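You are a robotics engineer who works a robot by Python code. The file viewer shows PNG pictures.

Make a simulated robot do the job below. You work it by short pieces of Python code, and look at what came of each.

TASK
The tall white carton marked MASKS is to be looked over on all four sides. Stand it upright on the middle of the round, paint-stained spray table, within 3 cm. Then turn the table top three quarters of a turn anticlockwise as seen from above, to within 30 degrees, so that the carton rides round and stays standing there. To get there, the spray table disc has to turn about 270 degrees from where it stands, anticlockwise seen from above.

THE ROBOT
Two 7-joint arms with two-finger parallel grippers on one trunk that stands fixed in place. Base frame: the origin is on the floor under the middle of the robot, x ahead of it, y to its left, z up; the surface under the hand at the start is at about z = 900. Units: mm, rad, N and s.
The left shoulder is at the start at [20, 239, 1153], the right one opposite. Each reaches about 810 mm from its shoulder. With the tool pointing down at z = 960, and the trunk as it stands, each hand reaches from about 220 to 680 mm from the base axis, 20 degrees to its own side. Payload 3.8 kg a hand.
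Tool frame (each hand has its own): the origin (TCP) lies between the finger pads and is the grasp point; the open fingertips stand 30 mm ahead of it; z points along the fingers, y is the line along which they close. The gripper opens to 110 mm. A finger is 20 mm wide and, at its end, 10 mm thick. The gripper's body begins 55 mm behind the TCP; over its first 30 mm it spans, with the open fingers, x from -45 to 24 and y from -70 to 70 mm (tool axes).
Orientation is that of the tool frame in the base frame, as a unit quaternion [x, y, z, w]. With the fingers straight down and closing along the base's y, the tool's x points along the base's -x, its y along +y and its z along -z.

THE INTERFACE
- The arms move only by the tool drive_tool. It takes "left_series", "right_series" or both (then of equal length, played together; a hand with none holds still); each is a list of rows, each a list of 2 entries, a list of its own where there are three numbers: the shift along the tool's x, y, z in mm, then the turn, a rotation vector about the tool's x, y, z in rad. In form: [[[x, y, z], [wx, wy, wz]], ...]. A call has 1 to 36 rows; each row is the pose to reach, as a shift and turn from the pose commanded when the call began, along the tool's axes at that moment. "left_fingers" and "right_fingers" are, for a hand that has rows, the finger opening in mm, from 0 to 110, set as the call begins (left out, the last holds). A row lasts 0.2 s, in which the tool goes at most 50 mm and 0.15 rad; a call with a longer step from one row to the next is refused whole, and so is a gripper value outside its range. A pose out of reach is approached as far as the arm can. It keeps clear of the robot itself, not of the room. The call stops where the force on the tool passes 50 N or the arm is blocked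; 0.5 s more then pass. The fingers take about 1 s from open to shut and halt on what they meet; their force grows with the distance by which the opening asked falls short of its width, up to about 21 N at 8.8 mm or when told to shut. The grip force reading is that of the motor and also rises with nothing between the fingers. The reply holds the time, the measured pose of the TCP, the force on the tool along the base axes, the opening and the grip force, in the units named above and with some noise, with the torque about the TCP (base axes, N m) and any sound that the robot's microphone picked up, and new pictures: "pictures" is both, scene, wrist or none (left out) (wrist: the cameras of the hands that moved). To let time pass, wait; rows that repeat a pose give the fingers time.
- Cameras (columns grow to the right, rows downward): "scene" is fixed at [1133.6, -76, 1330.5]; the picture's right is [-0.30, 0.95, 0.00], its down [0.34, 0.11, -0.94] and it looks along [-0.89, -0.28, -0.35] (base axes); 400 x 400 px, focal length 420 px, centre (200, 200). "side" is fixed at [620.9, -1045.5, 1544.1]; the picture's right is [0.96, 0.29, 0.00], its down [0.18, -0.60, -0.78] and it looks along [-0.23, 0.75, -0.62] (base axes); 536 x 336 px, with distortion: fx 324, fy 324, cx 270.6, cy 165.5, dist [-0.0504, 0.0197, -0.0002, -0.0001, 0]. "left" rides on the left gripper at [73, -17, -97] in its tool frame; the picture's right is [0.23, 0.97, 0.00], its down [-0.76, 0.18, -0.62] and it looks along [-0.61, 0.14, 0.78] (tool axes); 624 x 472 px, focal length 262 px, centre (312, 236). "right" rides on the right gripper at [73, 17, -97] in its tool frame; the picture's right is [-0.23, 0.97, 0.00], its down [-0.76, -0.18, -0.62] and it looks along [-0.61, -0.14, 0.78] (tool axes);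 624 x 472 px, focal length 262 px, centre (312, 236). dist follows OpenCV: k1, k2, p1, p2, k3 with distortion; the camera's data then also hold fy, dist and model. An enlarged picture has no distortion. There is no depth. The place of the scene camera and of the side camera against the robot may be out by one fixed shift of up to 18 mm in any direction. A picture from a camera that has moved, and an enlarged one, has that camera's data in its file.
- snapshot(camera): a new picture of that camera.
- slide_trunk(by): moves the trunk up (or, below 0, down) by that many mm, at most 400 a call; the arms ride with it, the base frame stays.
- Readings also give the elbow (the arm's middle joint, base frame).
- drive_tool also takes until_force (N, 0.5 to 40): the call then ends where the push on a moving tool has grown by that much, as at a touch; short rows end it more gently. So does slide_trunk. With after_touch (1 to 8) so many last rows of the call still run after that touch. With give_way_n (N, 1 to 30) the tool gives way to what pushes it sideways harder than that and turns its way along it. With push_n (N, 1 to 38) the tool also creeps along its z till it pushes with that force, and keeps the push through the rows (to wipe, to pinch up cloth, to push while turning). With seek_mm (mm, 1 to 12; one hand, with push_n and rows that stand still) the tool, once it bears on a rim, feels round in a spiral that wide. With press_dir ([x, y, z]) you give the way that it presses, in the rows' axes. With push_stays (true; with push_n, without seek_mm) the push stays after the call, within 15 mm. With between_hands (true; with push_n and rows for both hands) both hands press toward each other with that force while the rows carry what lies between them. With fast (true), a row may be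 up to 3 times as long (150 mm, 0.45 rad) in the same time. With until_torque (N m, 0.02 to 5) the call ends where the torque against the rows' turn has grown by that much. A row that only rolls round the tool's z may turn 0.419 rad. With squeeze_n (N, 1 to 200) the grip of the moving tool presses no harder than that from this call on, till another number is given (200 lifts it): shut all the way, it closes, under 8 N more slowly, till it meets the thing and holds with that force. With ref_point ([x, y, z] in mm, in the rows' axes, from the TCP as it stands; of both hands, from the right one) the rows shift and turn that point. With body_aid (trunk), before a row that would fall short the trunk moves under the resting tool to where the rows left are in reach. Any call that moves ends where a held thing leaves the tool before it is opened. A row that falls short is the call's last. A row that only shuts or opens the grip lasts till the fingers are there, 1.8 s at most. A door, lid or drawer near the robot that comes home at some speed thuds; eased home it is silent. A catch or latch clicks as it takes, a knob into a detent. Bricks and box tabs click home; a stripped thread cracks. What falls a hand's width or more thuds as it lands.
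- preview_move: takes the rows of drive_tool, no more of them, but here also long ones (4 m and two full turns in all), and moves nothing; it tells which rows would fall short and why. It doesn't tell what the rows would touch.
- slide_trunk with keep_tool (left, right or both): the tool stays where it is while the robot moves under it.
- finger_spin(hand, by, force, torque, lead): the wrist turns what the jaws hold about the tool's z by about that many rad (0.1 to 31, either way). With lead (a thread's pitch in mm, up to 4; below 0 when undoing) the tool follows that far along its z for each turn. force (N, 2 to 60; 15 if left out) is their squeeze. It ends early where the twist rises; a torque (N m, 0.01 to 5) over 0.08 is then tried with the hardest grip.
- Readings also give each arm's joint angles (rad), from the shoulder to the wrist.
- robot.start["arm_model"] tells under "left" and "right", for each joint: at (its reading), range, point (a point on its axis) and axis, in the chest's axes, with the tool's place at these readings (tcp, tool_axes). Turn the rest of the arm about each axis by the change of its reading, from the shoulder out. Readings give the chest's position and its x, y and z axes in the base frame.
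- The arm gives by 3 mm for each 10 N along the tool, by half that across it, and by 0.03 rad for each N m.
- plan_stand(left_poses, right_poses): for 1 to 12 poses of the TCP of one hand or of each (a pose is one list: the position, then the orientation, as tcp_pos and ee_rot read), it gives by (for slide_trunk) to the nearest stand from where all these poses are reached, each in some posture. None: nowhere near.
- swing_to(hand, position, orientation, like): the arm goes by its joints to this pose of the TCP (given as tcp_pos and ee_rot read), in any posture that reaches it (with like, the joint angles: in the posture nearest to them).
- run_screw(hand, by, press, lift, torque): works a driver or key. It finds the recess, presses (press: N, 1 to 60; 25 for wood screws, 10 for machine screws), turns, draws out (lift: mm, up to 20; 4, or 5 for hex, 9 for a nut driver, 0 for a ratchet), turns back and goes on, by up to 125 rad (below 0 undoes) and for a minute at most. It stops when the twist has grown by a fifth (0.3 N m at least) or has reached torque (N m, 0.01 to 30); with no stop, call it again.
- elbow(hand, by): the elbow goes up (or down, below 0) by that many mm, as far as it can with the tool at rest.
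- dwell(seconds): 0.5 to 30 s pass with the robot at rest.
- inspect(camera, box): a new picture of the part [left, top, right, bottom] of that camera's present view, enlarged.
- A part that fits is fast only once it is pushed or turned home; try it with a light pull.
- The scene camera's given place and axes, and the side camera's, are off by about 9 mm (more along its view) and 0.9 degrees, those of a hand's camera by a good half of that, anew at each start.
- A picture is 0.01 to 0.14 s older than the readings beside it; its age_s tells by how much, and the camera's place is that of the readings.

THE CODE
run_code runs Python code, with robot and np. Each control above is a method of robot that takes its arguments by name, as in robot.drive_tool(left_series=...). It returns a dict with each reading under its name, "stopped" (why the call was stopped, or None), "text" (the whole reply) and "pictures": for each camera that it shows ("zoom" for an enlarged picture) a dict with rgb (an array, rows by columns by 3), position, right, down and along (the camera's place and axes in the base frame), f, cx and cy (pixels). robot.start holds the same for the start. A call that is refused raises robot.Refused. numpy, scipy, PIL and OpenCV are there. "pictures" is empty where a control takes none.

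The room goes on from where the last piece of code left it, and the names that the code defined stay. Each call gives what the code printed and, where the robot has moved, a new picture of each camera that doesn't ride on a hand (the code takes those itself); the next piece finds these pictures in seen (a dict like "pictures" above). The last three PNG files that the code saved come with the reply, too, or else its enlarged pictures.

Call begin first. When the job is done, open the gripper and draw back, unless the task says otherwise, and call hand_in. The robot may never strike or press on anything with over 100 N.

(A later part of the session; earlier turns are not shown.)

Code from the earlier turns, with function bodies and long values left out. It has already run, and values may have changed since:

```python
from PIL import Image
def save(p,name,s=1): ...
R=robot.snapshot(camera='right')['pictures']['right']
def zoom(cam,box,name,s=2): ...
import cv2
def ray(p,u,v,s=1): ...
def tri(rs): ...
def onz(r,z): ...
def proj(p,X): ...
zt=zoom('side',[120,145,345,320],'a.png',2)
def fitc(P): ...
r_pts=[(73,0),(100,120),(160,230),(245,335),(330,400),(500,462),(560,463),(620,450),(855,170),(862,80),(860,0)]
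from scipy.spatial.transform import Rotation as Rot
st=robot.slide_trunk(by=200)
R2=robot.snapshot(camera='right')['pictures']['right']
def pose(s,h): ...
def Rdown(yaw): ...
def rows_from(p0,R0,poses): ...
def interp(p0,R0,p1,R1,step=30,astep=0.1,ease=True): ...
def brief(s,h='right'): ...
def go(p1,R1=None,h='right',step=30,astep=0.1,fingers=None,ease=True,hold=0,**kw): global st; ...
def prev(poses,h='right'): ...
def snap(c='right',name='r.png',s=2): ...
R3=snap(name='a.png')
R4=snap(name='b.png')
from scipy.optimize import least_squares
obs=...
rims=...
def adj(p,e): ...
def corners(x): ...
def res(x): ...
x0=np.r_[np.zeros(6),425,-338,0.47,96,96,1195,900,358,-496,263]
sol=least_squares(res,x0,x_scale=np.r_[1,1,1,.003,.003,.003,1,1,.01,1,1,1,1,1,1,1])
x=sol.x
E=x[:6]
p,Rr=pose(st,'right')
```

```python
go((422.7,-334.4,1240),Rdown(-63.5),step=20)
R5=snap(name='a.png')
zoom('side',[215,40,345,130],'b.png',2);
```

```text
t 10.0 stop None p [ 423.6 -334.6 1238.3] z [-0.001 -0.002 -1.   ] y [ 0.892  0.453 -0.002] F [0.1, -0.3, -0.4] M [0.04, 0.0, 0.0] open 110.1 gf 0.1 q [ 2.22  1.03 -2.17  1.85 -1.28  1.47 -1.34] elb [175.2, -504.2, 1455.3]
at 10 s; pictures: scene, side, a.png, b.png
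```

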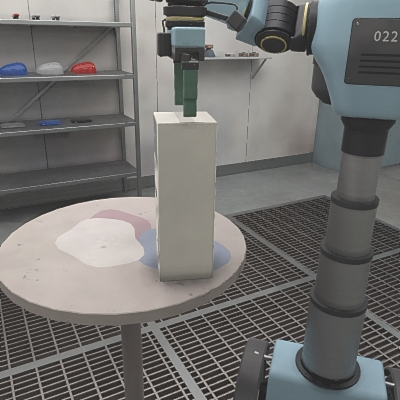

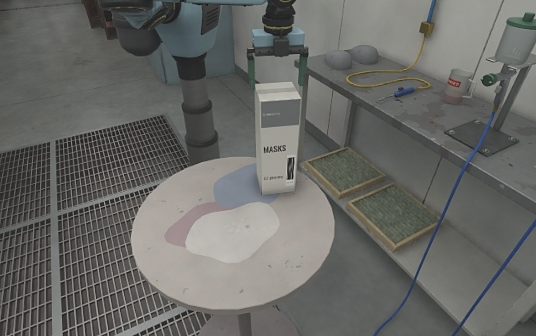

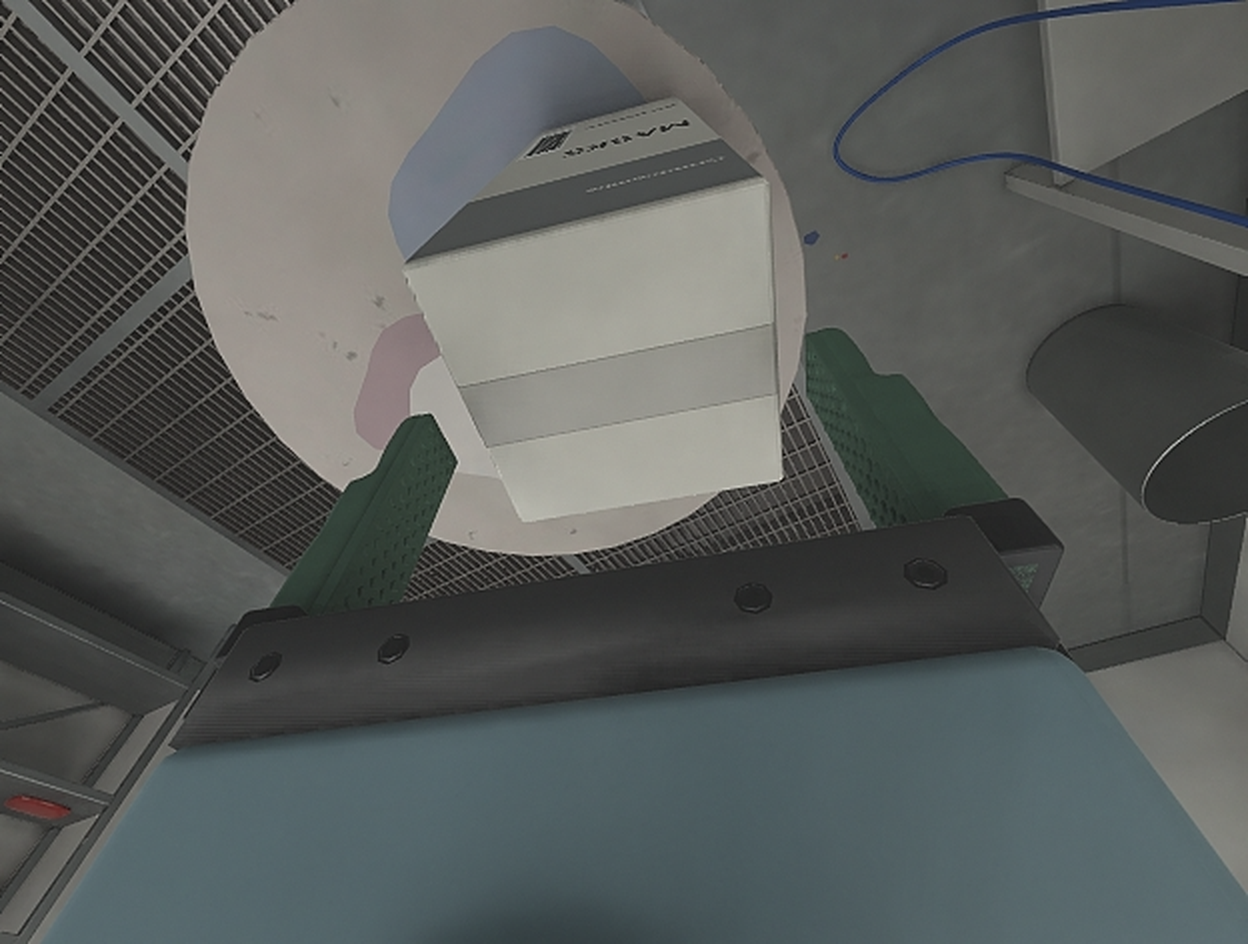

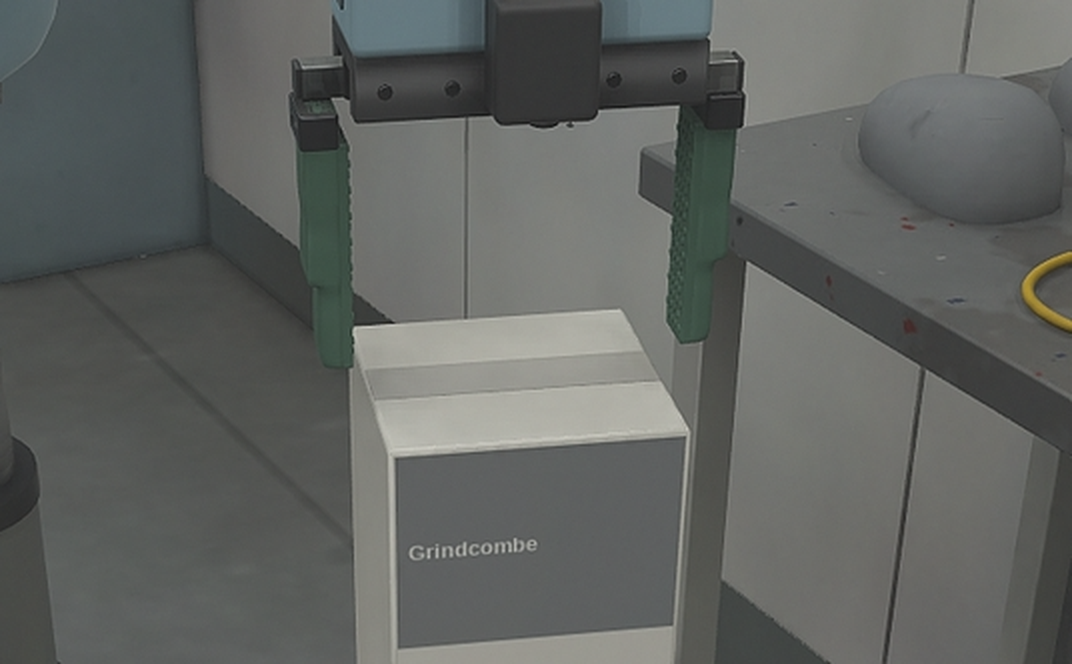

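```python
go((422.9,-334.4,1162),Rdown(-63.5),step=8,until_force=3,ease=False)
R6=snap(name='a.png')
```

```text
t 13.4 stop None p [ 421.4 -333.6 1163.4] z [-0.002  0.004 -1.   ] y [ 0.895  0.446 -0.   ] F [-0.5, -0.4, -0.2] M [-0.02, 0.0, 0.04] open 110.1 gf 0.1 q [ 2.04  1.06 -2.17  1.88 -1.4   1.33 -1.3 ] elb [187.6, -508.0, 1416.8]
at 13 s; pictures: scene, side, a.png
```

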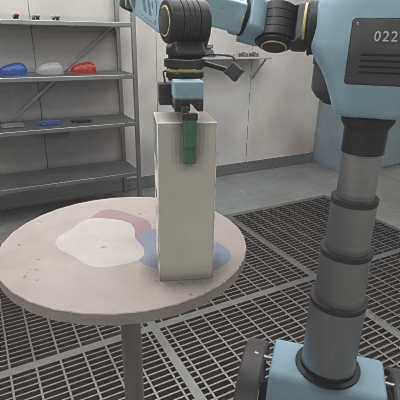

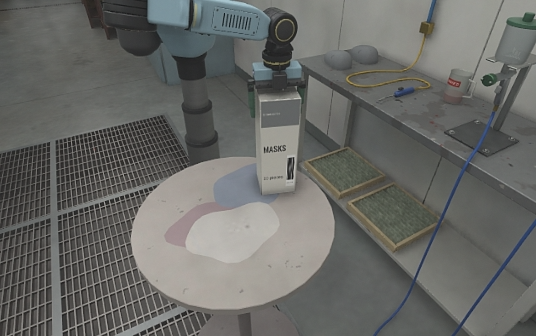

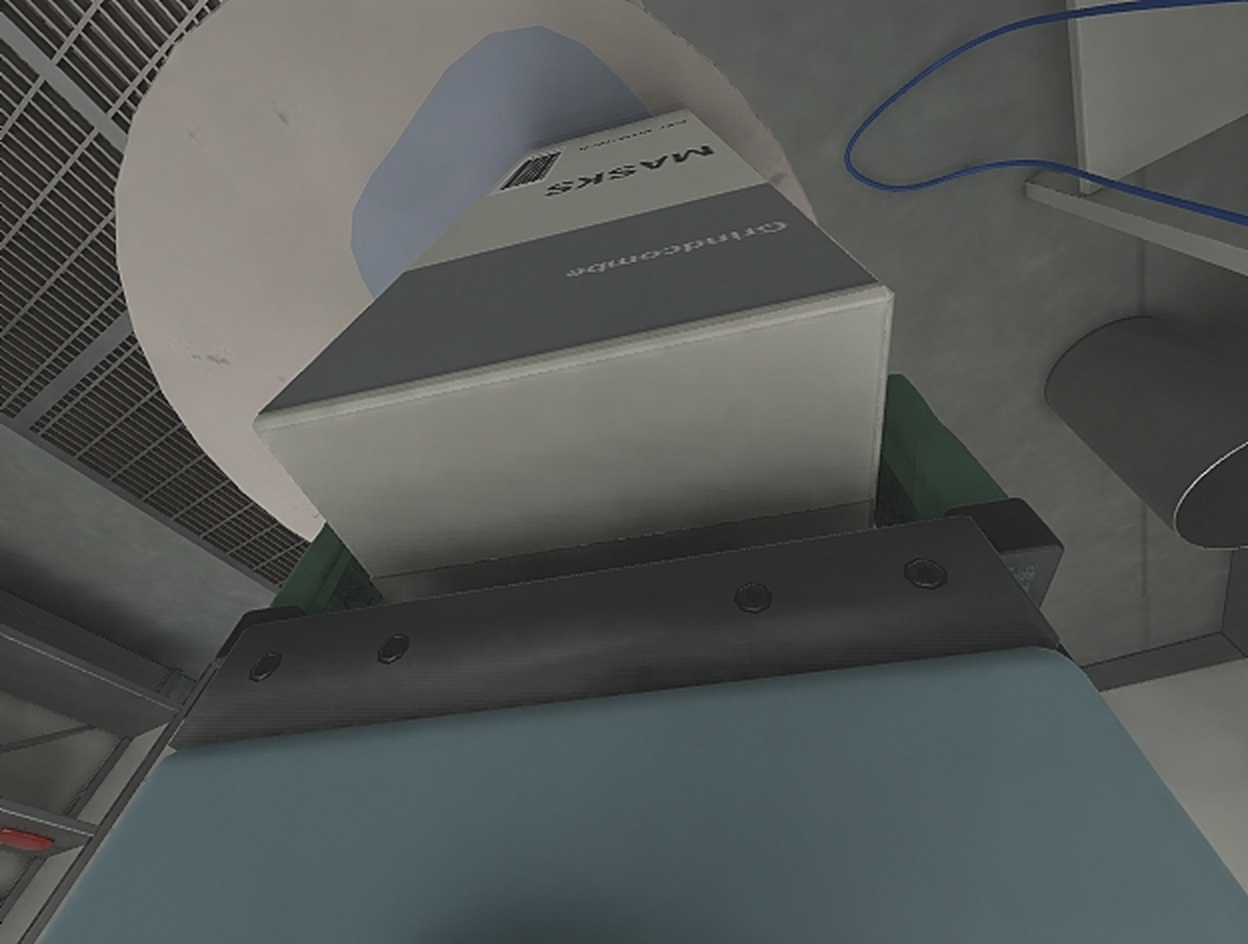

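```python
Z=[[0,0,0],[0,0,0]]
st=robot.drive_tool(right_series=[Z]*8,right_fingers=80,squeeze_n=12);brief(st)
pg,Rg=pose(st,'right')
go(pg+[0,0,25],step=8,hold=3)
print(st['text'])
R7=snap(name='a.png')
```

```text
t 15.8 stop None p [ 421.7 -333.4 1163.6] z [-0.002  0.004 -1.   ] y [ 0.899  0.438 -0.   ] F [0.7, -0.1, 0.5] M [0.02, 0.01, 0.0] open 99.3 gf 10.5 q [ 2.04  1.06 -2.17  1.88 -1.4   1.33 -1.29] elb [188.3, -506.1, 1419.9]
t 17.5 stop None p [ 421.9 -333.4 1188. ] z [-0.004  0.005 -1.   ] y [ 0.899  0.438 -0.001] F [-1.1, 0.2, -2.6] M [0.02, -0.02, 0.01] open 99.3 gf 9.9 q [ 2.08  1.06 -2.14  1.88 -1.37  1.39 -1.3 ] elb [182.3, -510.9, 1427.4]
time: 17.5
left_tcp_pos: [421.8, -26.6, 1439.8]
left_ee_rot: [-0.001, 1.0, 0.0, 0.0]
left_ft_force: [0.0, -0.8, 0.5]
left_mean force: [-0.09, -0.04, 0.09]
left_moment: [0.03, 0.01, -0.01]
left_opening: 109.9
left_grasp_force: 0.0
left_joint angles: [1.998, 0.016, -1.269, 1.133, 1.861, -2.011, 1.25]
left_elbow: [307.9, 216.0, 1495.6]
right_tcp_pos: [421.9, -333.4, 1188.0]
right_ee_rot: [0.53, 0.848, 0.001, -0.003]
right_ft_force: [-1.1, 0.2, -2.6]
right_mean force: [-0.1, -0.17, -3.25]
right_moment: [0.02, -0.02, 0.01]
right_opening: 99.3
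right_grasp_force: 9.9
right_joint angles: [2.08, 1.061, -2.142, 1.876, -1.37, 1.388, -1.297]
right_elbow: [182.3, -510.9, 1427.4]
right joints allow a turn about the tool's z of: [4.363, -1.571]
trunk travel left (down, up): [-450.0, 120.0]
chest position: [0.6, -0.5, 1353.4]
chest axes: [[1.0, 0.0, -0.0002], [0.0, 1.0, 0.0001], [0.0002, -0.0001, 1.0]]
at 18 s; pictures: scene, side, a.png
```

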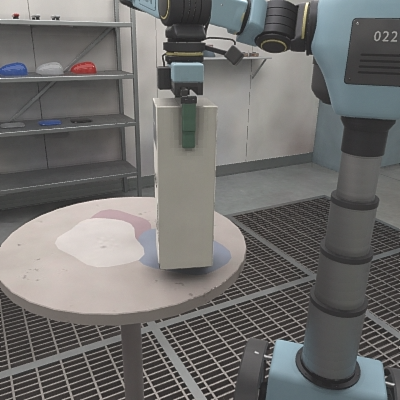

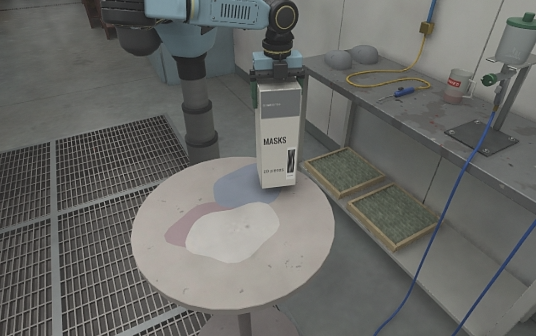

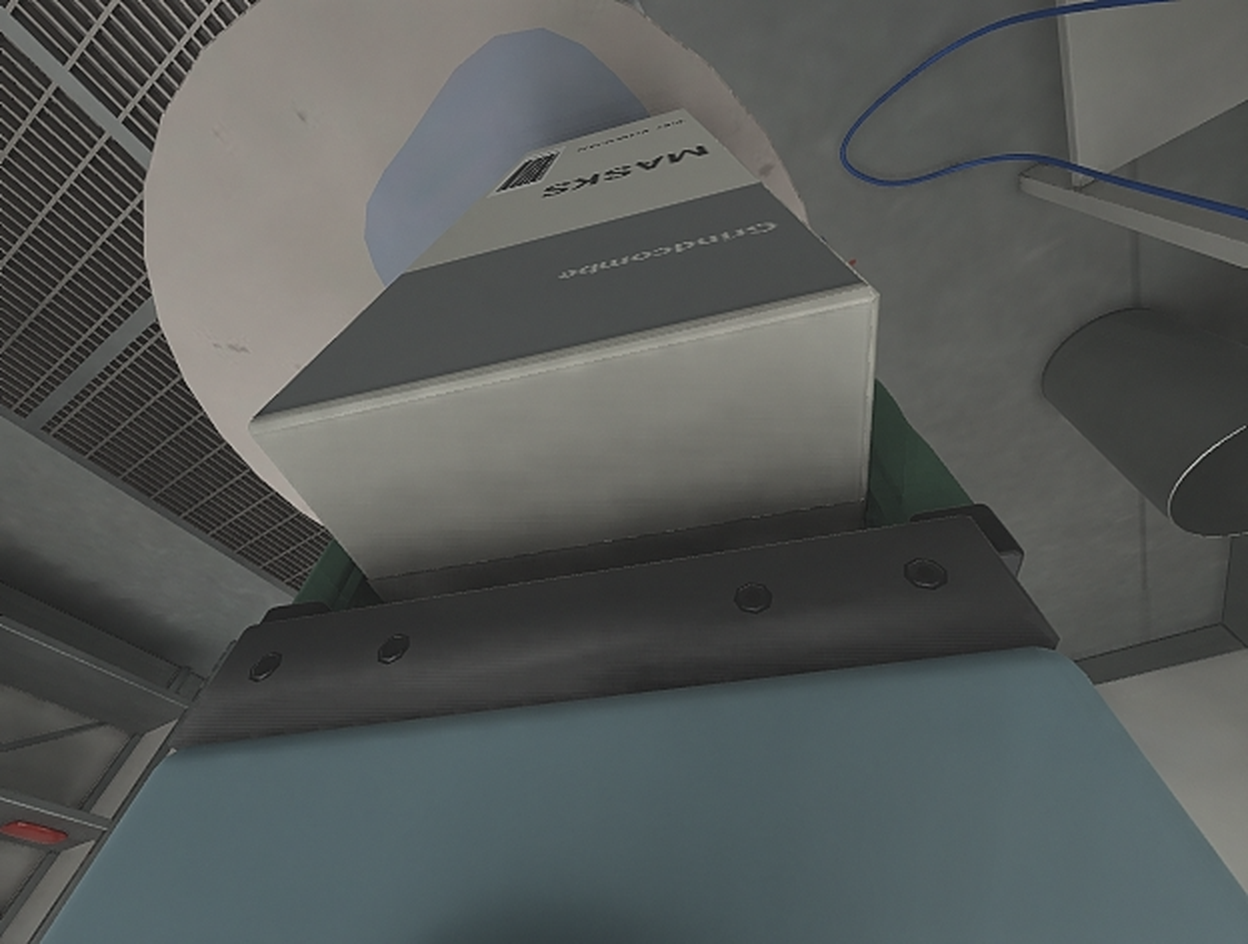

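```python
go((352,-496,1188),Rdown(-64),step=20,hold=2)
R8=snap(name='a.png')
go((352,-496,1156),Rdown(-64),step=2,until_force=2.5,ease=False)
st=robot.dwell(seconds=0.8);print(st['right_mean force']);brief(st)
```

```text
t 20.8 stop None p [ 352.8 -494.5 1186.8] z [-0.004  0.005 -1.   ] y [ 0.899  0.438 -0.001] F [-0.5, 0.8, -2.3] M [-0.02, 0.01, 0.02] open 99.3 gf 10.0 q [ 2.15  1.53 -2.09  1.85 -1.53  1.62 -1.71] elb [63.6, -559.0, 1362.6]
t 24.3 stop stopped in row 15 (right hand): the force on the tool changed by as much as was asked; the commanded pose now lies on the row's line, as far along as the tool got p [ 351.8 -497.9 1162.7] z [ 0.003 -0.002 -1.   ] y [0.898 0.441 0.002] F [-0.4, -0.7, -1.3] M [-0.07, 0.15, -0.01] open 99.4 gf 12.3 q [ 2.1   1.54 -2.11  1.85 -1.56  1.55 -1.71] elb [58.1, -562.3, 1356.7]
[-0.01, -0.25, -2.68]
t 25.1 stop None p [ 351.6 -497.6 1162.6] z [ 0.003  0.001 -1.   ] y [0.9   0.437 0.003] F [0.1, -0.1, -2.6] M [0.0, -0.04, 0.0] open 99.4 gf 12.4 q [ 2.1   1.54 -2.11  1.85 -1.56  1.55 -1.71] elb [58.1, -562.3, 1356.7]
at 25 s; pictures: scene, side, a.png
```

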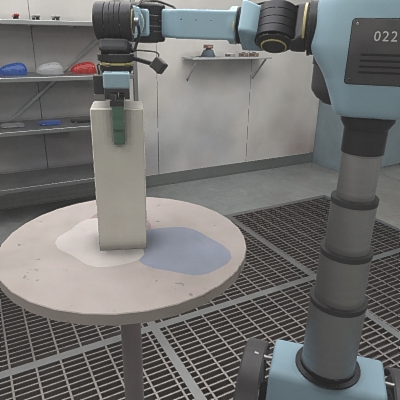

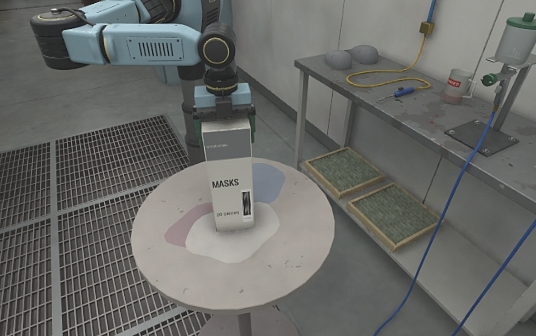

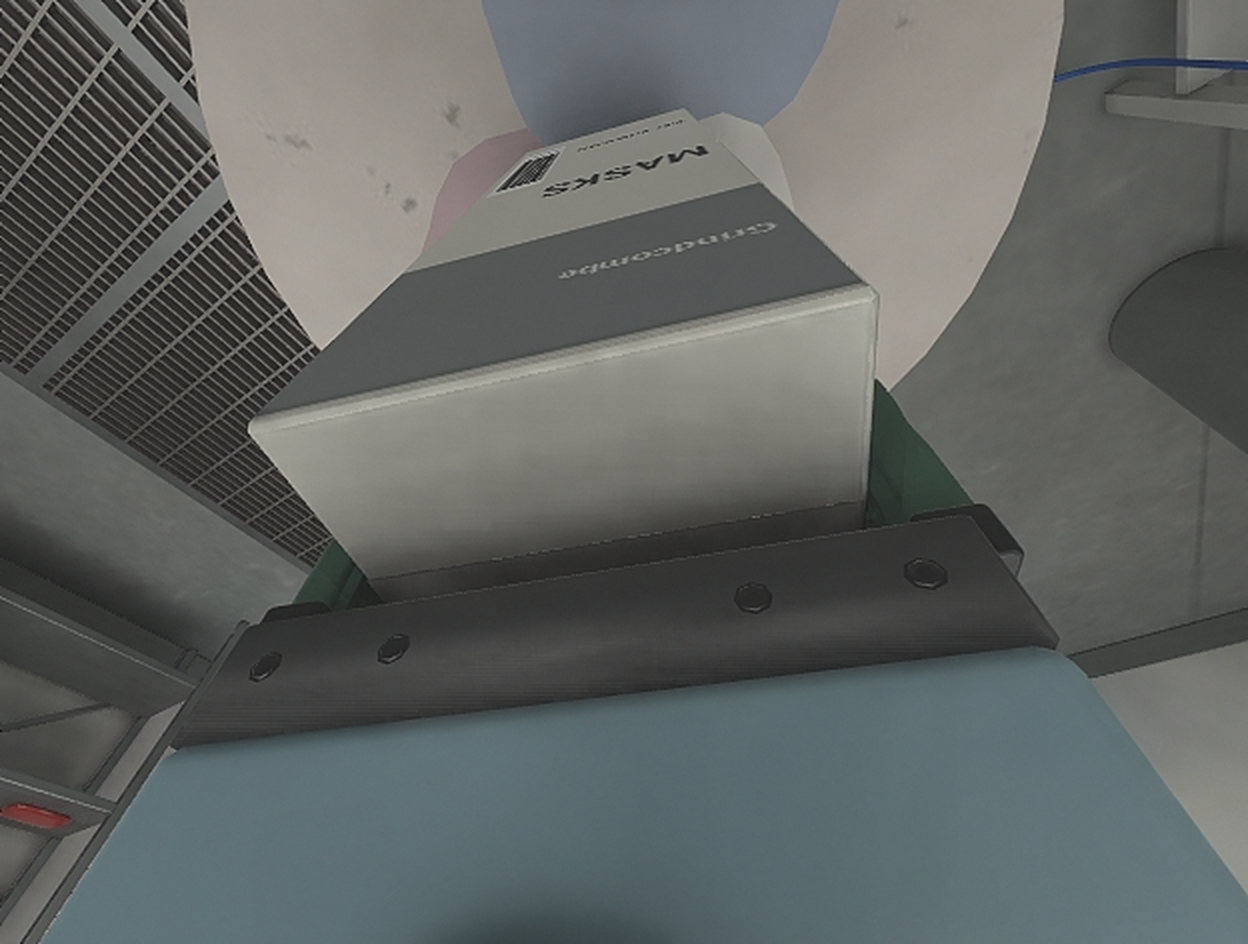

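```python
st=robot.drive_tool(right_series=[[[0,0,0.5],[0,0,0]],[[0,0,1.0],[0,0,0]]]+[[[0,0,1.0],[0,0,0]]]*3);brief(st);print(st.get('right_mean force'))
if st['right_mean force'][2]<-1.5:
    st=robot.drive_tool(right_series=[[[0,0,0.7],[0,0,0]]]*4);brief(st);print(st.get('right_mean force'))
st=robot.drive_tool(right_series=[Z]*6,right_fingers=110);brief(st)
R9=snap(name='a.png')
```

```text
t 26.1 stop None p [ 352.2 -497.5 1162.5] z [ 0.002 -0.001 -1.   ] y [0.898 0.441 0.001] F [0.3, 0.1, -1.1] M [0.04, 0.1, 0.04] open 99.4 gf 12.6 q [ 2.1   1.53 -2.11  1.85 -1.56  1.55 -1.71] elb [59.2, -559.1, 1359.0]
[0.24, -0.46, -0.41]
t 27.7 stop None p [ 352.7 -496.7 1163.4] z [ 0.01   0.001 -1.   ] y [0.898 0.44  0.009] F [0.2, -0.2, -0.5] M [-0.03, -0.02, -0.01] open 110.1 gf 0.1 q [ 2.1   1.54 -2.11  1.85 -1.56  1.54 -1.71] elb [58.3, -559.0, 1357.1]
at 28 s; pictures: scene, side, a.png
```

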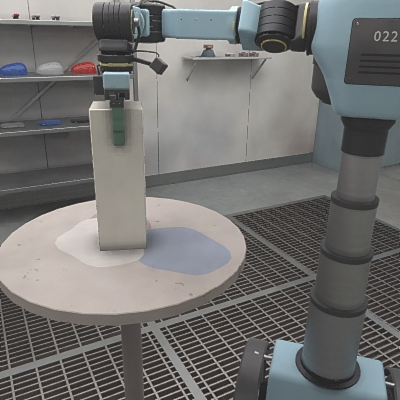

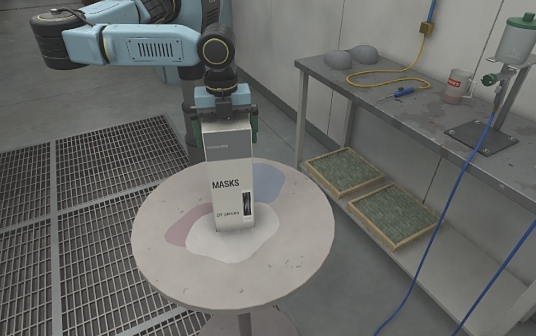

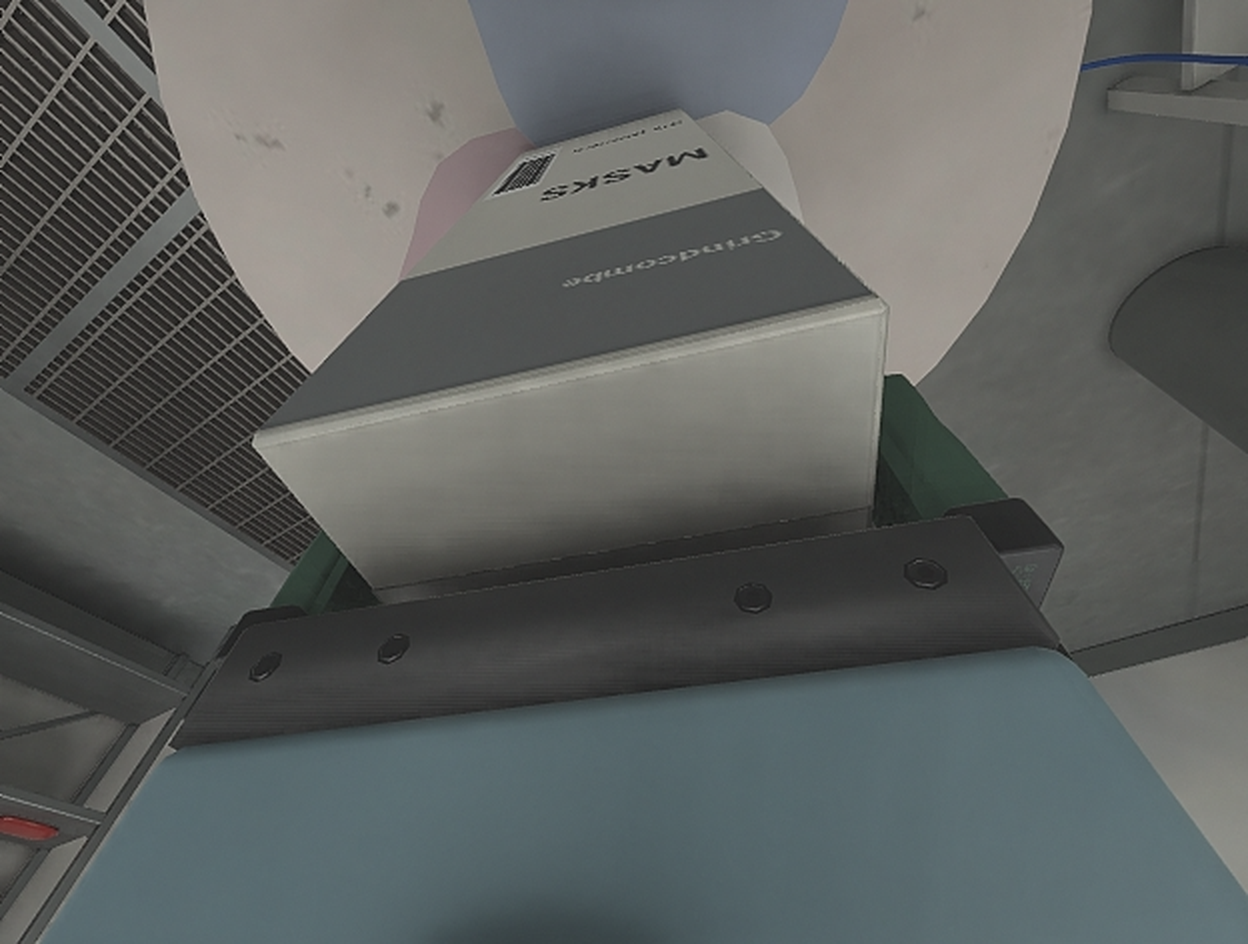

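```python
p,Rr=pose(st,'right')
go(p+[0,0,90],step=15)
go((380,-400,1380),Rdown(-64),step=35)
R10=snap(name='a.png')
zt2=zoom('side',[120,100,345,320],'b.png',2)
```

```text
t 30.0 stop None p [ 352.6 -496.3 1253. ] z [ 0.01   0.001 -1.   ] y [0.898 0.44  0.009] F [0.7, 1.5, 0.4] M [0.0, 0.05, -0.02] open 110.1 gf 0.0 q [ 2.19  1.5  -1.94  1.81 -1.47  1.79 -1.71] elb [66.3, -556.3, 1369.9]
t 32.0 stop None p [ 379.7 -399.4 1379.7] z [ 0.001 -0.003 -1.   ] y [ 0.899  0.438 -0.001] F [-0.5, -0.3, 0.0] M [-0.03, -0.02, 0.01] open 110.1 gf 0.0 q [ 2.34  1.17 -1.86  1.72 -1.21  1.94 -1.45] elb [135.4, -527.3, 1454.4]
at 32 s; pictures: scene, side, a.png, b.png
```

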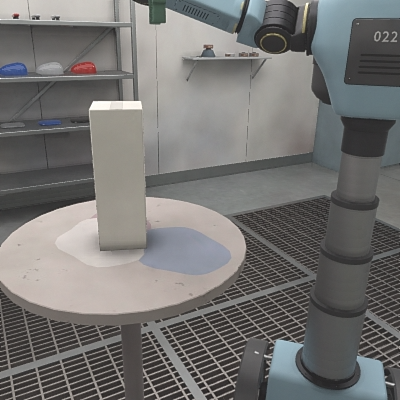

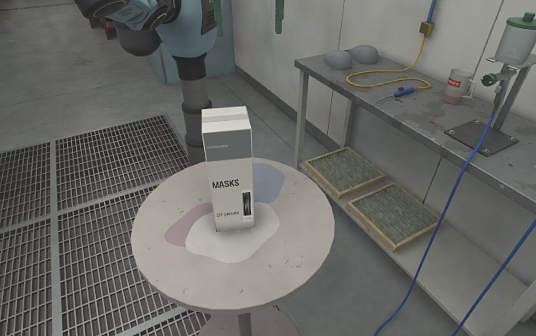

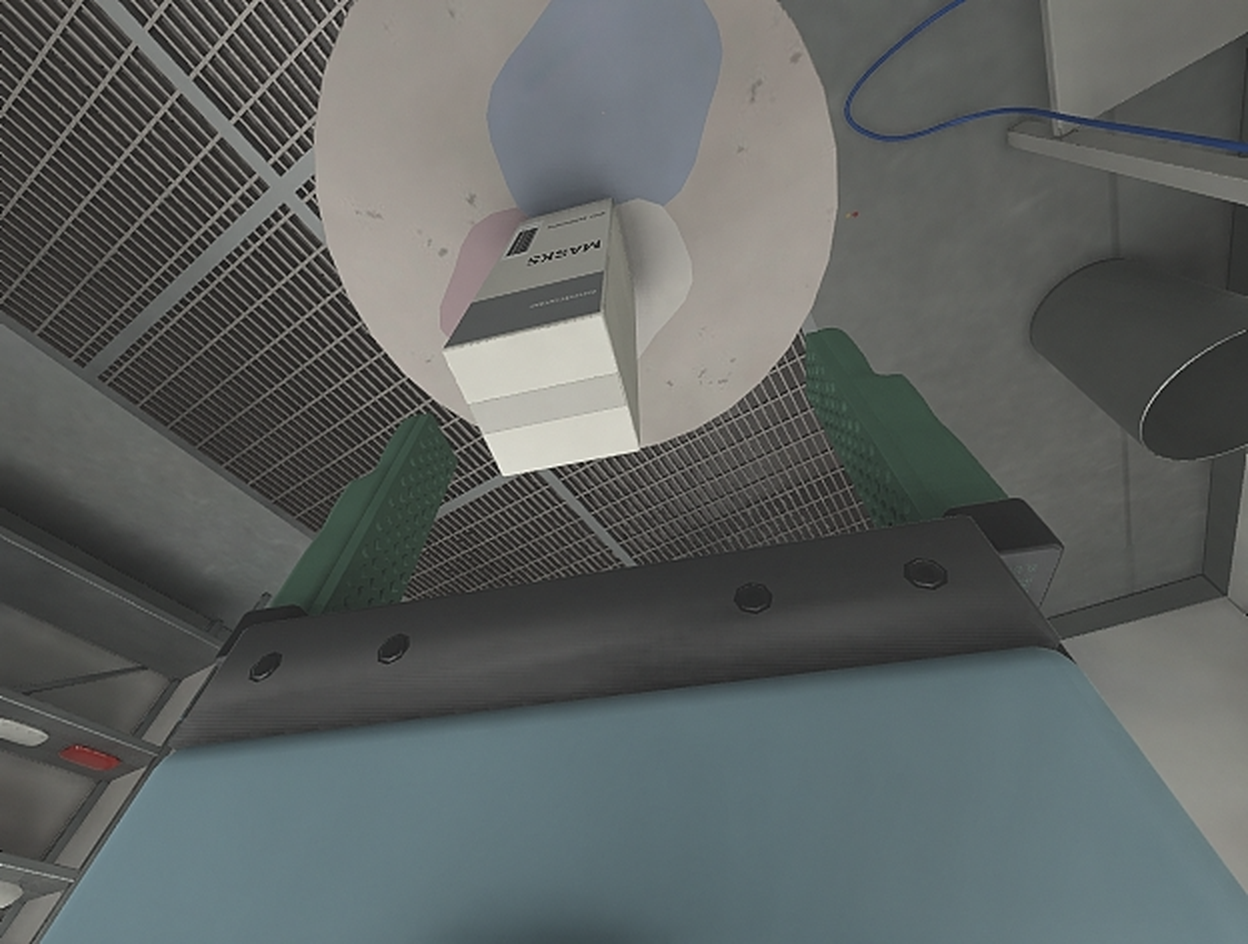

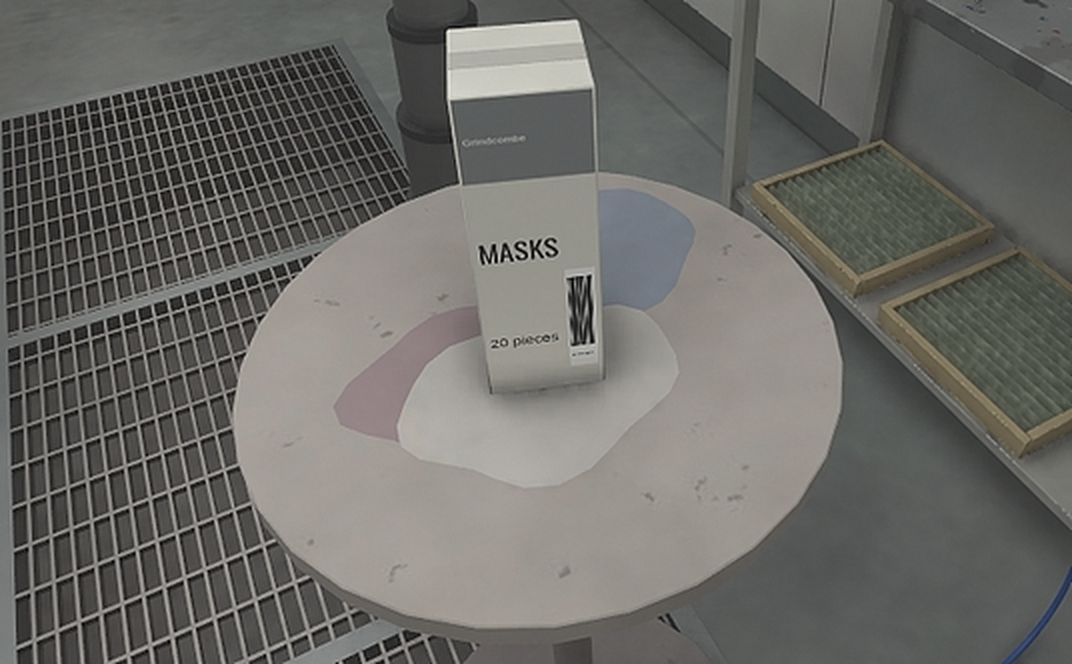

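```python
Dp=onz(ray(zt2,491,394,2),897);Ap=onz(ray(zt2,605,380,2),897)
u=(Ap-Dp)/np.linalg.norm(Ap-Dp);cc=(Ap+Dp)/2+np.array([-u[1],u[0],0])*np.linalg.norm(Ap-Dp)/2
print('side: carton',cc,np.linalg.norm(Ap-Dp),np.degrees(np.arctan2(u[1],u[0])),'rim centre 355.1,-498.1')
q=adj(R10,E)
print(fitc([onz(ray(q,u_,v_,2),892) for u_,v_ in [(347,0),(322,70),(315,140),(325,240),(360,320),(420,385),(650,445),(720,415),(780,360),(825,265),(838,170),(822,75),(780,0)]]))
T=np.array([onz(ray(q,u_,v_,2),1193) for u_,v_ in [(443,350),(601,312),(639,451),(503,475)]]);print(T.mean(0))
C0=np.array([352.,-496.])
def arcpose(th,z,r=235,off=-270):
    return np.array([C0[0]+r*np.cos(np.radians(th)),C0[1]+r*np.sin(np.radians(th)),z]),Rdown(th+off)
prev([arcpose(100,1300),arcpose(100,1100),arcpose(100,920)]+[arcpose(t,920) for t in range(110,200,10)])
```

```text
side: carton [ 355.5588533 -500.7855698  897.       ] 98.72446092398079 25.81875303327268 rim centre 355.1,-498.1
(array([ 351.1, -492.1]), np.float64(269.5), array([ 2.5,  0.2, -2.5,  0.4,  2.1, -2.8, -0.1,  1.5,  1.5, -2.1, -0.4,  1.1, -1.3]))
[ 353.04996812 -499.40787635 1193.        ]
every row is in reach
at 32 s; pictures: scene, side
```

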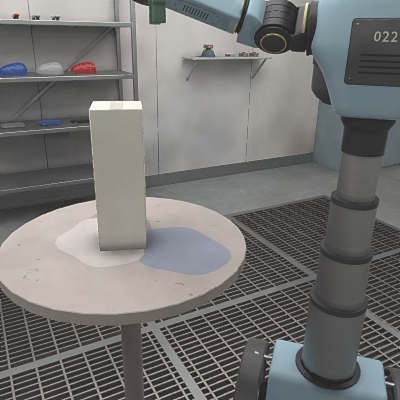

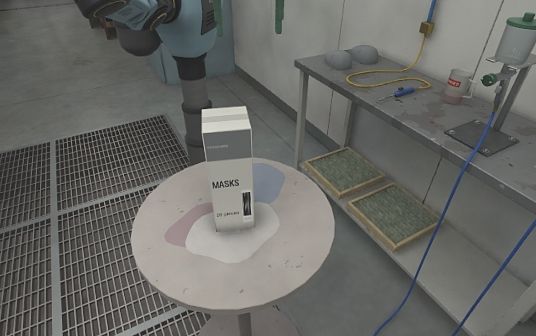

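```python
def clear(s):
    p,Rr=pose(s,'right');w=p-Rr.apply([0,0,190]);e=np.array(s['right_elbow']);sh=np.array(s['chest position'])+[20,-239,0]
    def d(a,b):
        P=a+np.linspace(0,1,40)[:,None]*(b-a)
        return round(float(np.hypot(np.maximum(0,np.linalg.norm(P[:,:2]-C0,axis=1)-72),np.maximum(0,P[:,2]-1195)).min()))
    print('  clearance of axes from carton: upper',d(sh,e),'fore',d(e,w),'hand',d(w,p))
go(*arcpose(105,1300),step=35,astep=0.12,fingers=0,squeeze_n=10);clear(st)
go(*arcpose(105,1180),step=35);clear(st)
```

```text
t 37.3 stop None p [ 291.2 -270.1 1299.2] z [-0.008 -0.001 -1.   ] y [ 0.264 -0.965 -0.001] F [0.9, 0.5, -0.6] M [-0.03, 0.02, 0.0] open 10.2 gf 0.1 q [ 2.42  1.14 -2.02  2.31 -1.09  1.61  0.83] elb [133.7, -522.7, 1464.2]
  clearance of axes from carton: upper 300 fore 296 hand 193
t 39.1 stop None p [ 292.4 -268.2 1179.1] z [-0.     0.002 -1.   ] y [ 0.254 -0.967 -0.002] F [0.2, 1.0, 0.2] M [0.02, -0.01, -0.02] open 0.0 gf 9.1 q [ 2.14  1.18 -2.14  2.42 -1.46  1.39  0.91] elb [152.0, -527.3, 1419.7]
  clearance of axes from carton: upper 259 fore 217 hand 163
at 39 s; pictures: scene, side
```

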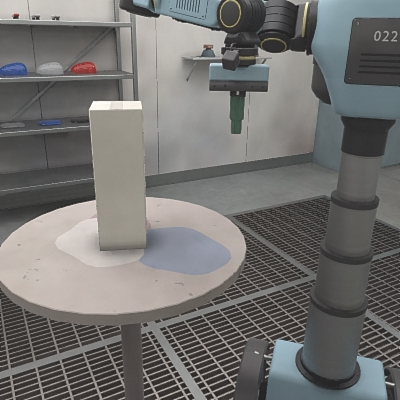

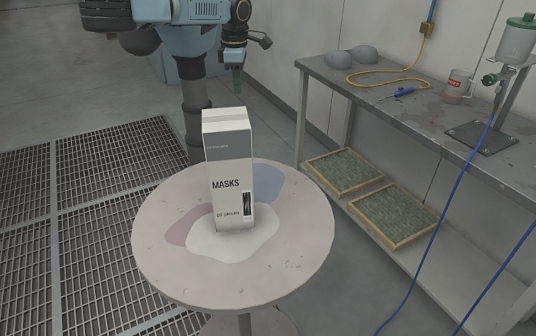

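```python
go(*arcpose(105,1080),step=35);clear(st)
go(*arcpose(105,985),step=30);clear(st)
R11=snap(name='a.png')
```

```text
t 40.6 stop None p [ 289.6 -270.4 1081.4] z [ 0.003 -0.006 -1.   ] y [ 0.264 -0.965  0.006] F [0.0, 0.4, -0.3] M [-0.02, 0.01, 0.03] open 0.0 gf 9.9 q [ 1.74  1.16 -2.11  2.38 -1.82  1.26  0.97] elb [169.6, -523.8, 1368.4]
  clearance of axes from carton: upper 207 fore 149 hand 162
t 42.3 stop None p [ 293.5 -267.2  985.4] z [ 0.004  0.002 -1.   ] y [ 0.256 -0.967 -0.001] F [0.2, -0.1, -0.2] M [-0.01, -0.02, -0.01] open 0.0 gf 9.7 q [ 1.46  1.06 -2.13  2.22 -2.06  1.09  1.03] elb [194.7, -509.4, 1320.9]
  clearance of axes from carton: upper 152 fore 96 hand 164
at 42 s; pictures: scene, side, a.png
```

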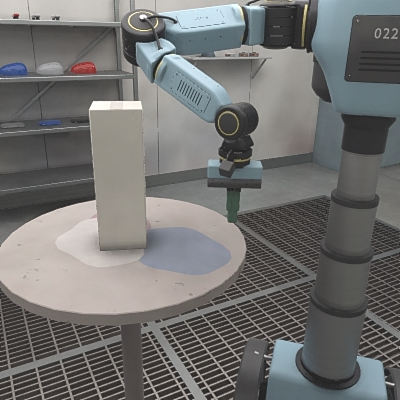

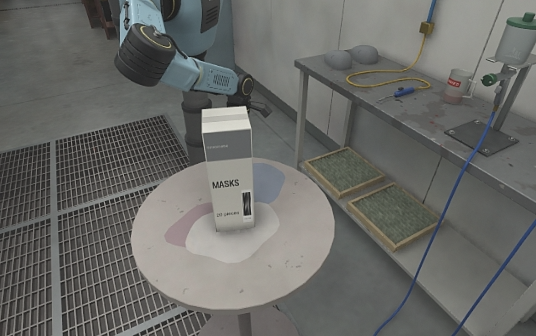

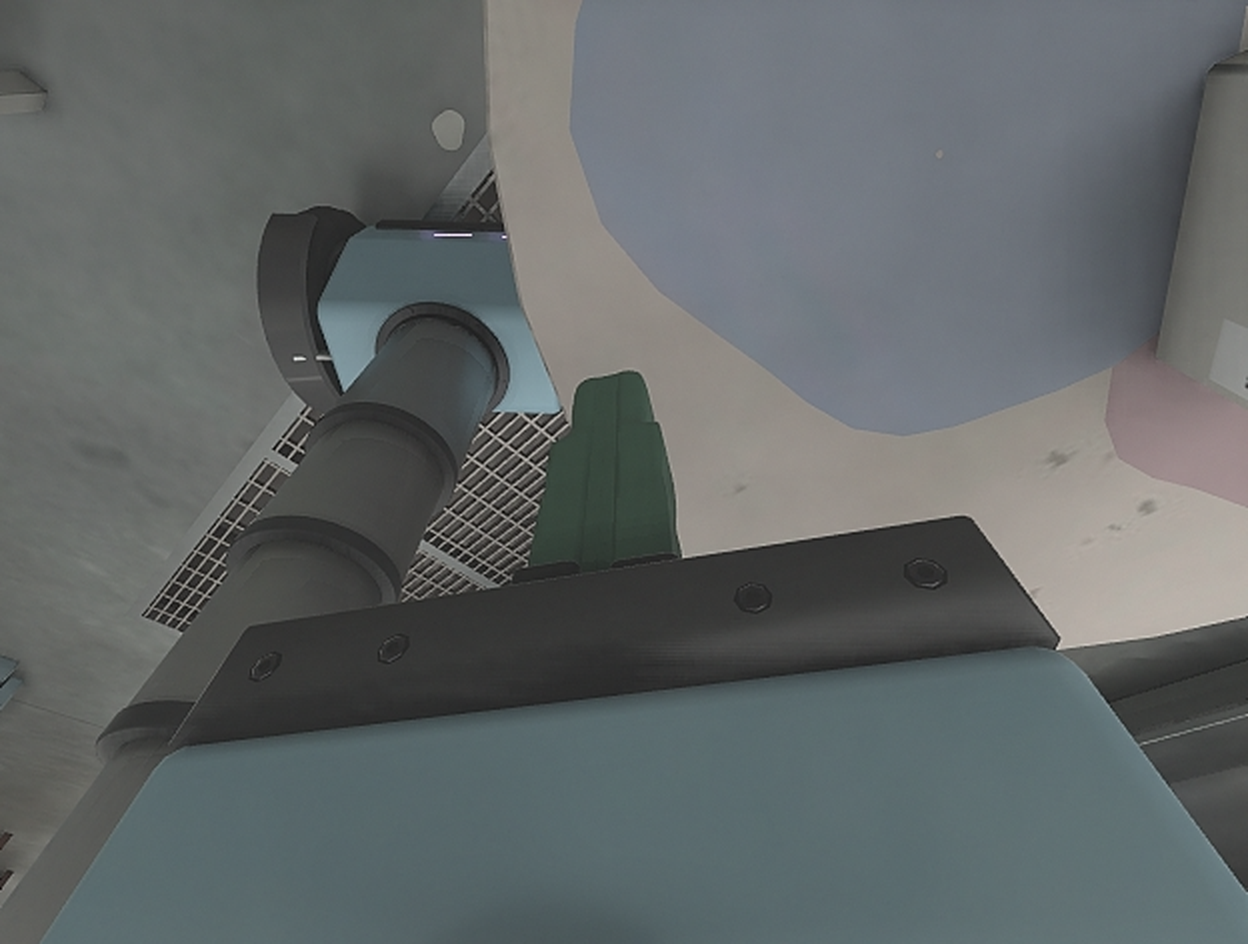

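```python
st=robot.elbow(hand='right',by=60);brief(st);clear(st)
st=robot.slide_trunk(by=80,keep_tool='right');brief(st);clear(st);print(st['chest position'],st['trunk travel left (down, up)'])
```

```text
t 43.5 stop None p [ 293.  -267.5  983.4] z [ 0.006  0.003 -1.   ] y [ 0.256 -0.967 -0.001] F [0.2, -0.4, 0.0] M [0.02, -0.01, 0.01] open 0.0 gf 9.4 q [ 1.77  0.89 -2.54  2.22 -2.04  0.86  1.18] elb [236.4, -479.1, 1380.5]
  clearance of axes from carton: upper 191 fore 112 hand 164
t 45.4 stop None p [ 293.2 -265.5  983.1] z [ 0.004  0.002 -1.   ] y [ 0.256 -0.967 -0.001] F [0.6, 0.6, 0.1] M [0.0, 0.0, 0.0] open 0.0 gf 9.7 q [ 1.53  0.79 -2.52  2.02 -2.18  0.74  1.26] elb [256.3, -456.2, 1405.2]
  clearance of axes from carton: upper 213 fore 122 hand 166
[1.0, 0.3, 1438.7] [-535.0, 35.0]
at 45 s; pictures: scene, side
```

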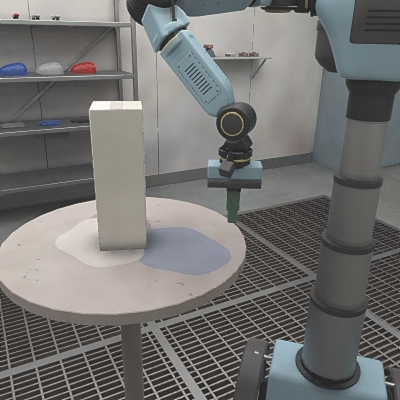

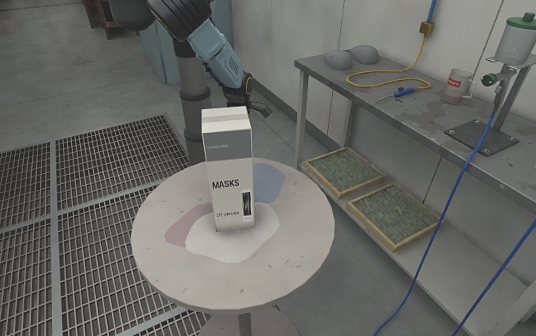

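```python
def play(poses,**kw):
    global st
    p0,R0=pose(st,'right')
    st=robot.drive_tool(right_series=rows_from(p0,R0,poses),**kw);brief(st);clear(st);return st
def arc(t0,t1,z,n,**k):
    ts=(1-np.cos(np.pi*np.arange(1,n+1)/n))/2
    return [arcpose(t0+(t1-t0)*t,z,**k) for t in ts]
prev([arcpose(t,922) for t in range(115,225,10)])
for a,b in ((105,125),(125,150),(150,180),(180,210)):
    play(arc(a,b,975,8))
```

```text
every row is in reach
t 47.4 stop None p [ 217.3 -305.6  975.4] z [-0.002 -0.001 -1.   ] y [ 0.572 -0.82  -0.001] F [0.1, -0.3, 0.1] M [-0.02, -0.02, 0.04] open 0.0 gf 9.3 q [ 1.25  1.12 -2.31  2.17 -2.42  0.9   0.82] elb [167.0, -517.6, 1368.8]
  clearance of axes from carton: upper 208 fore 126 hand 161
t 49.4 stop None p [ 147.1 -378.5  974.9] z [ 0.  0. -1.] y [ 0.866 -0.5    0.   ] F [-0.3, 0.3, 1.0] M [0.0, 0.01, -0.01] open 0.0 gf 9.9 q [ 0.97  1.46 -2.13  2.22 -2.56  0.8   0.16] elb [60.3, -555.6, 1389.4]
  clearance of axes from carton: upper 298 fore 164 hand 164
t 51.4 stop None p [ 117.9 -498.   975.3] z [-0.     0.006 -1.   ] y [1.    0.003 0.   ] F [-0.2, 0.4, 0.0] M [0.0, 0.01, 0.01] open 0.0 gf 9.8 q [ 0.9   1.69 -2.07  1.99 -2.24  0.51 -0.9 ] elb [2.3, -560.4, 1434.2]
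  clearance of axes from carton: upper 364 fore 162 hand 162
t 53.3 stop None p [ 149.8 -610.8  976.2] z [-0.001 -0.002 -1.   ] y [ 0.866  0.5   -0.002] F [-0.8, 1.0, 0.8] M [-0.04, 0.02, 0.01] open 0.0 gf 9.7 q [ 0.83  1.65 -1.92  1.59 -1.49  0.48 -2.22] elb [12.3, -561.2, 1427.9]
  clearance of axes from carton: upper 355 fore 160 hand 160
at 53 s; pictures: scene, side
```

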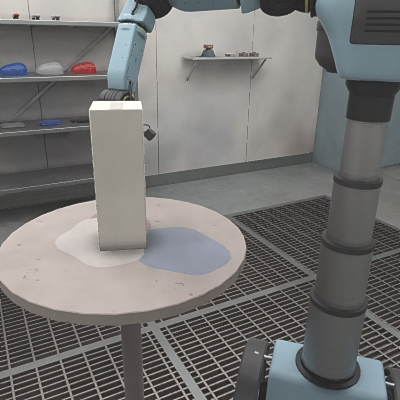

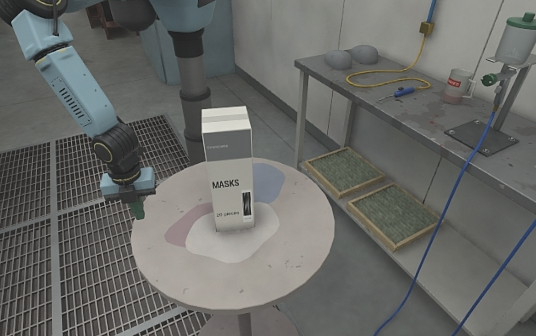

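```python
def topview(p,c=(355.1,-498.1),z=897,n=560):
    g=np.arange(n)-n/2+.5
    X,Y=np.meshgrid(c[0]+g,c[1]-g)
    d=np.stack([X,Y,np.full_like(X,z)],-1)-p['position']
    w=d@p['along'];u=p['cx']+p['f']*(d@p['right'])/w;v=p['cy']+p['f']*(d@p['down'])/w
    return cv2.remap(np.asarray(p['rgb']).astype(np.uint8),(u-.5).astype(np.float32),(v-.5).astype(np.float32),cv2.INTER_LINEAR)
T0=topview(zt)
def look(name='a.png'):
    z=robot.inspect(camera='side',box=[120,145,345,320])['pictures']['zoom']
    T=topview(z);Image.fromarray(np.hstack([T0,T])).save(name);return T
play(arc(210,120,975,20))
go(*arcpose(120,945),step=15);clear(st)
go(*arcpose(120,912),step=2,ease=False,until_force=2.5);clear(st)
T1=look()
```

```text
t 57.6 stop None p [ 233.1 -294.6  973.5] z [-0.001 -0.004 -1.   ] y [ 0.5   -0.866  0.003] F [0.5, 0.3, -0.8] M [0.01, 0.02, -0.03] open 0.0 gf 9.8 q [ 0.95  1.14 -1.91  2.13 -2.38  1.03  0.76] elb [144.3, -519.6, 1336.6]
  clearance of axes from carton: upper 197 fore 124 hand 162
t 58.7 stop None p [ 235.  -290.9  946. ] z [ 0.001 -0.002 -1.   ] y [ 0.502 -0.865  0.002] F [0.3, 0.3, 0.7] M [-0.01, -0.02, 0.01] open 0.0 gf 9.4 q [ 0.9   1.08 -1.91  2.04 -2.41  0.98  0.77] elb [153.3, -511.5, 1322.5]
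  clearance of axes from carton: upper 180 fore 117 hand 164
t 61.2 stop stopped in row 10 (right hand): the force on the tool changed by as much as was asked; the commanded pose now lies on the row's line, as far along as the tool got p [ 236.4 -291.8  930.3] z [-0.001  0.002 -1.   ] y [ 0.5   -0.866 -0.002] F [-0.1, -0.8, 1.0] M [-0.04, 0.02, -0.02] open 0.0 gf 9.4 q [ 0.87  1.06 -1.91  1.99 -2.42  0.94  0.76] elb [153.7, -507.7, 1312.2]
  clearance of axes from carton: upper 173 fore 114 hand 162
at 61 s; pictures: scene, side, a.png
```

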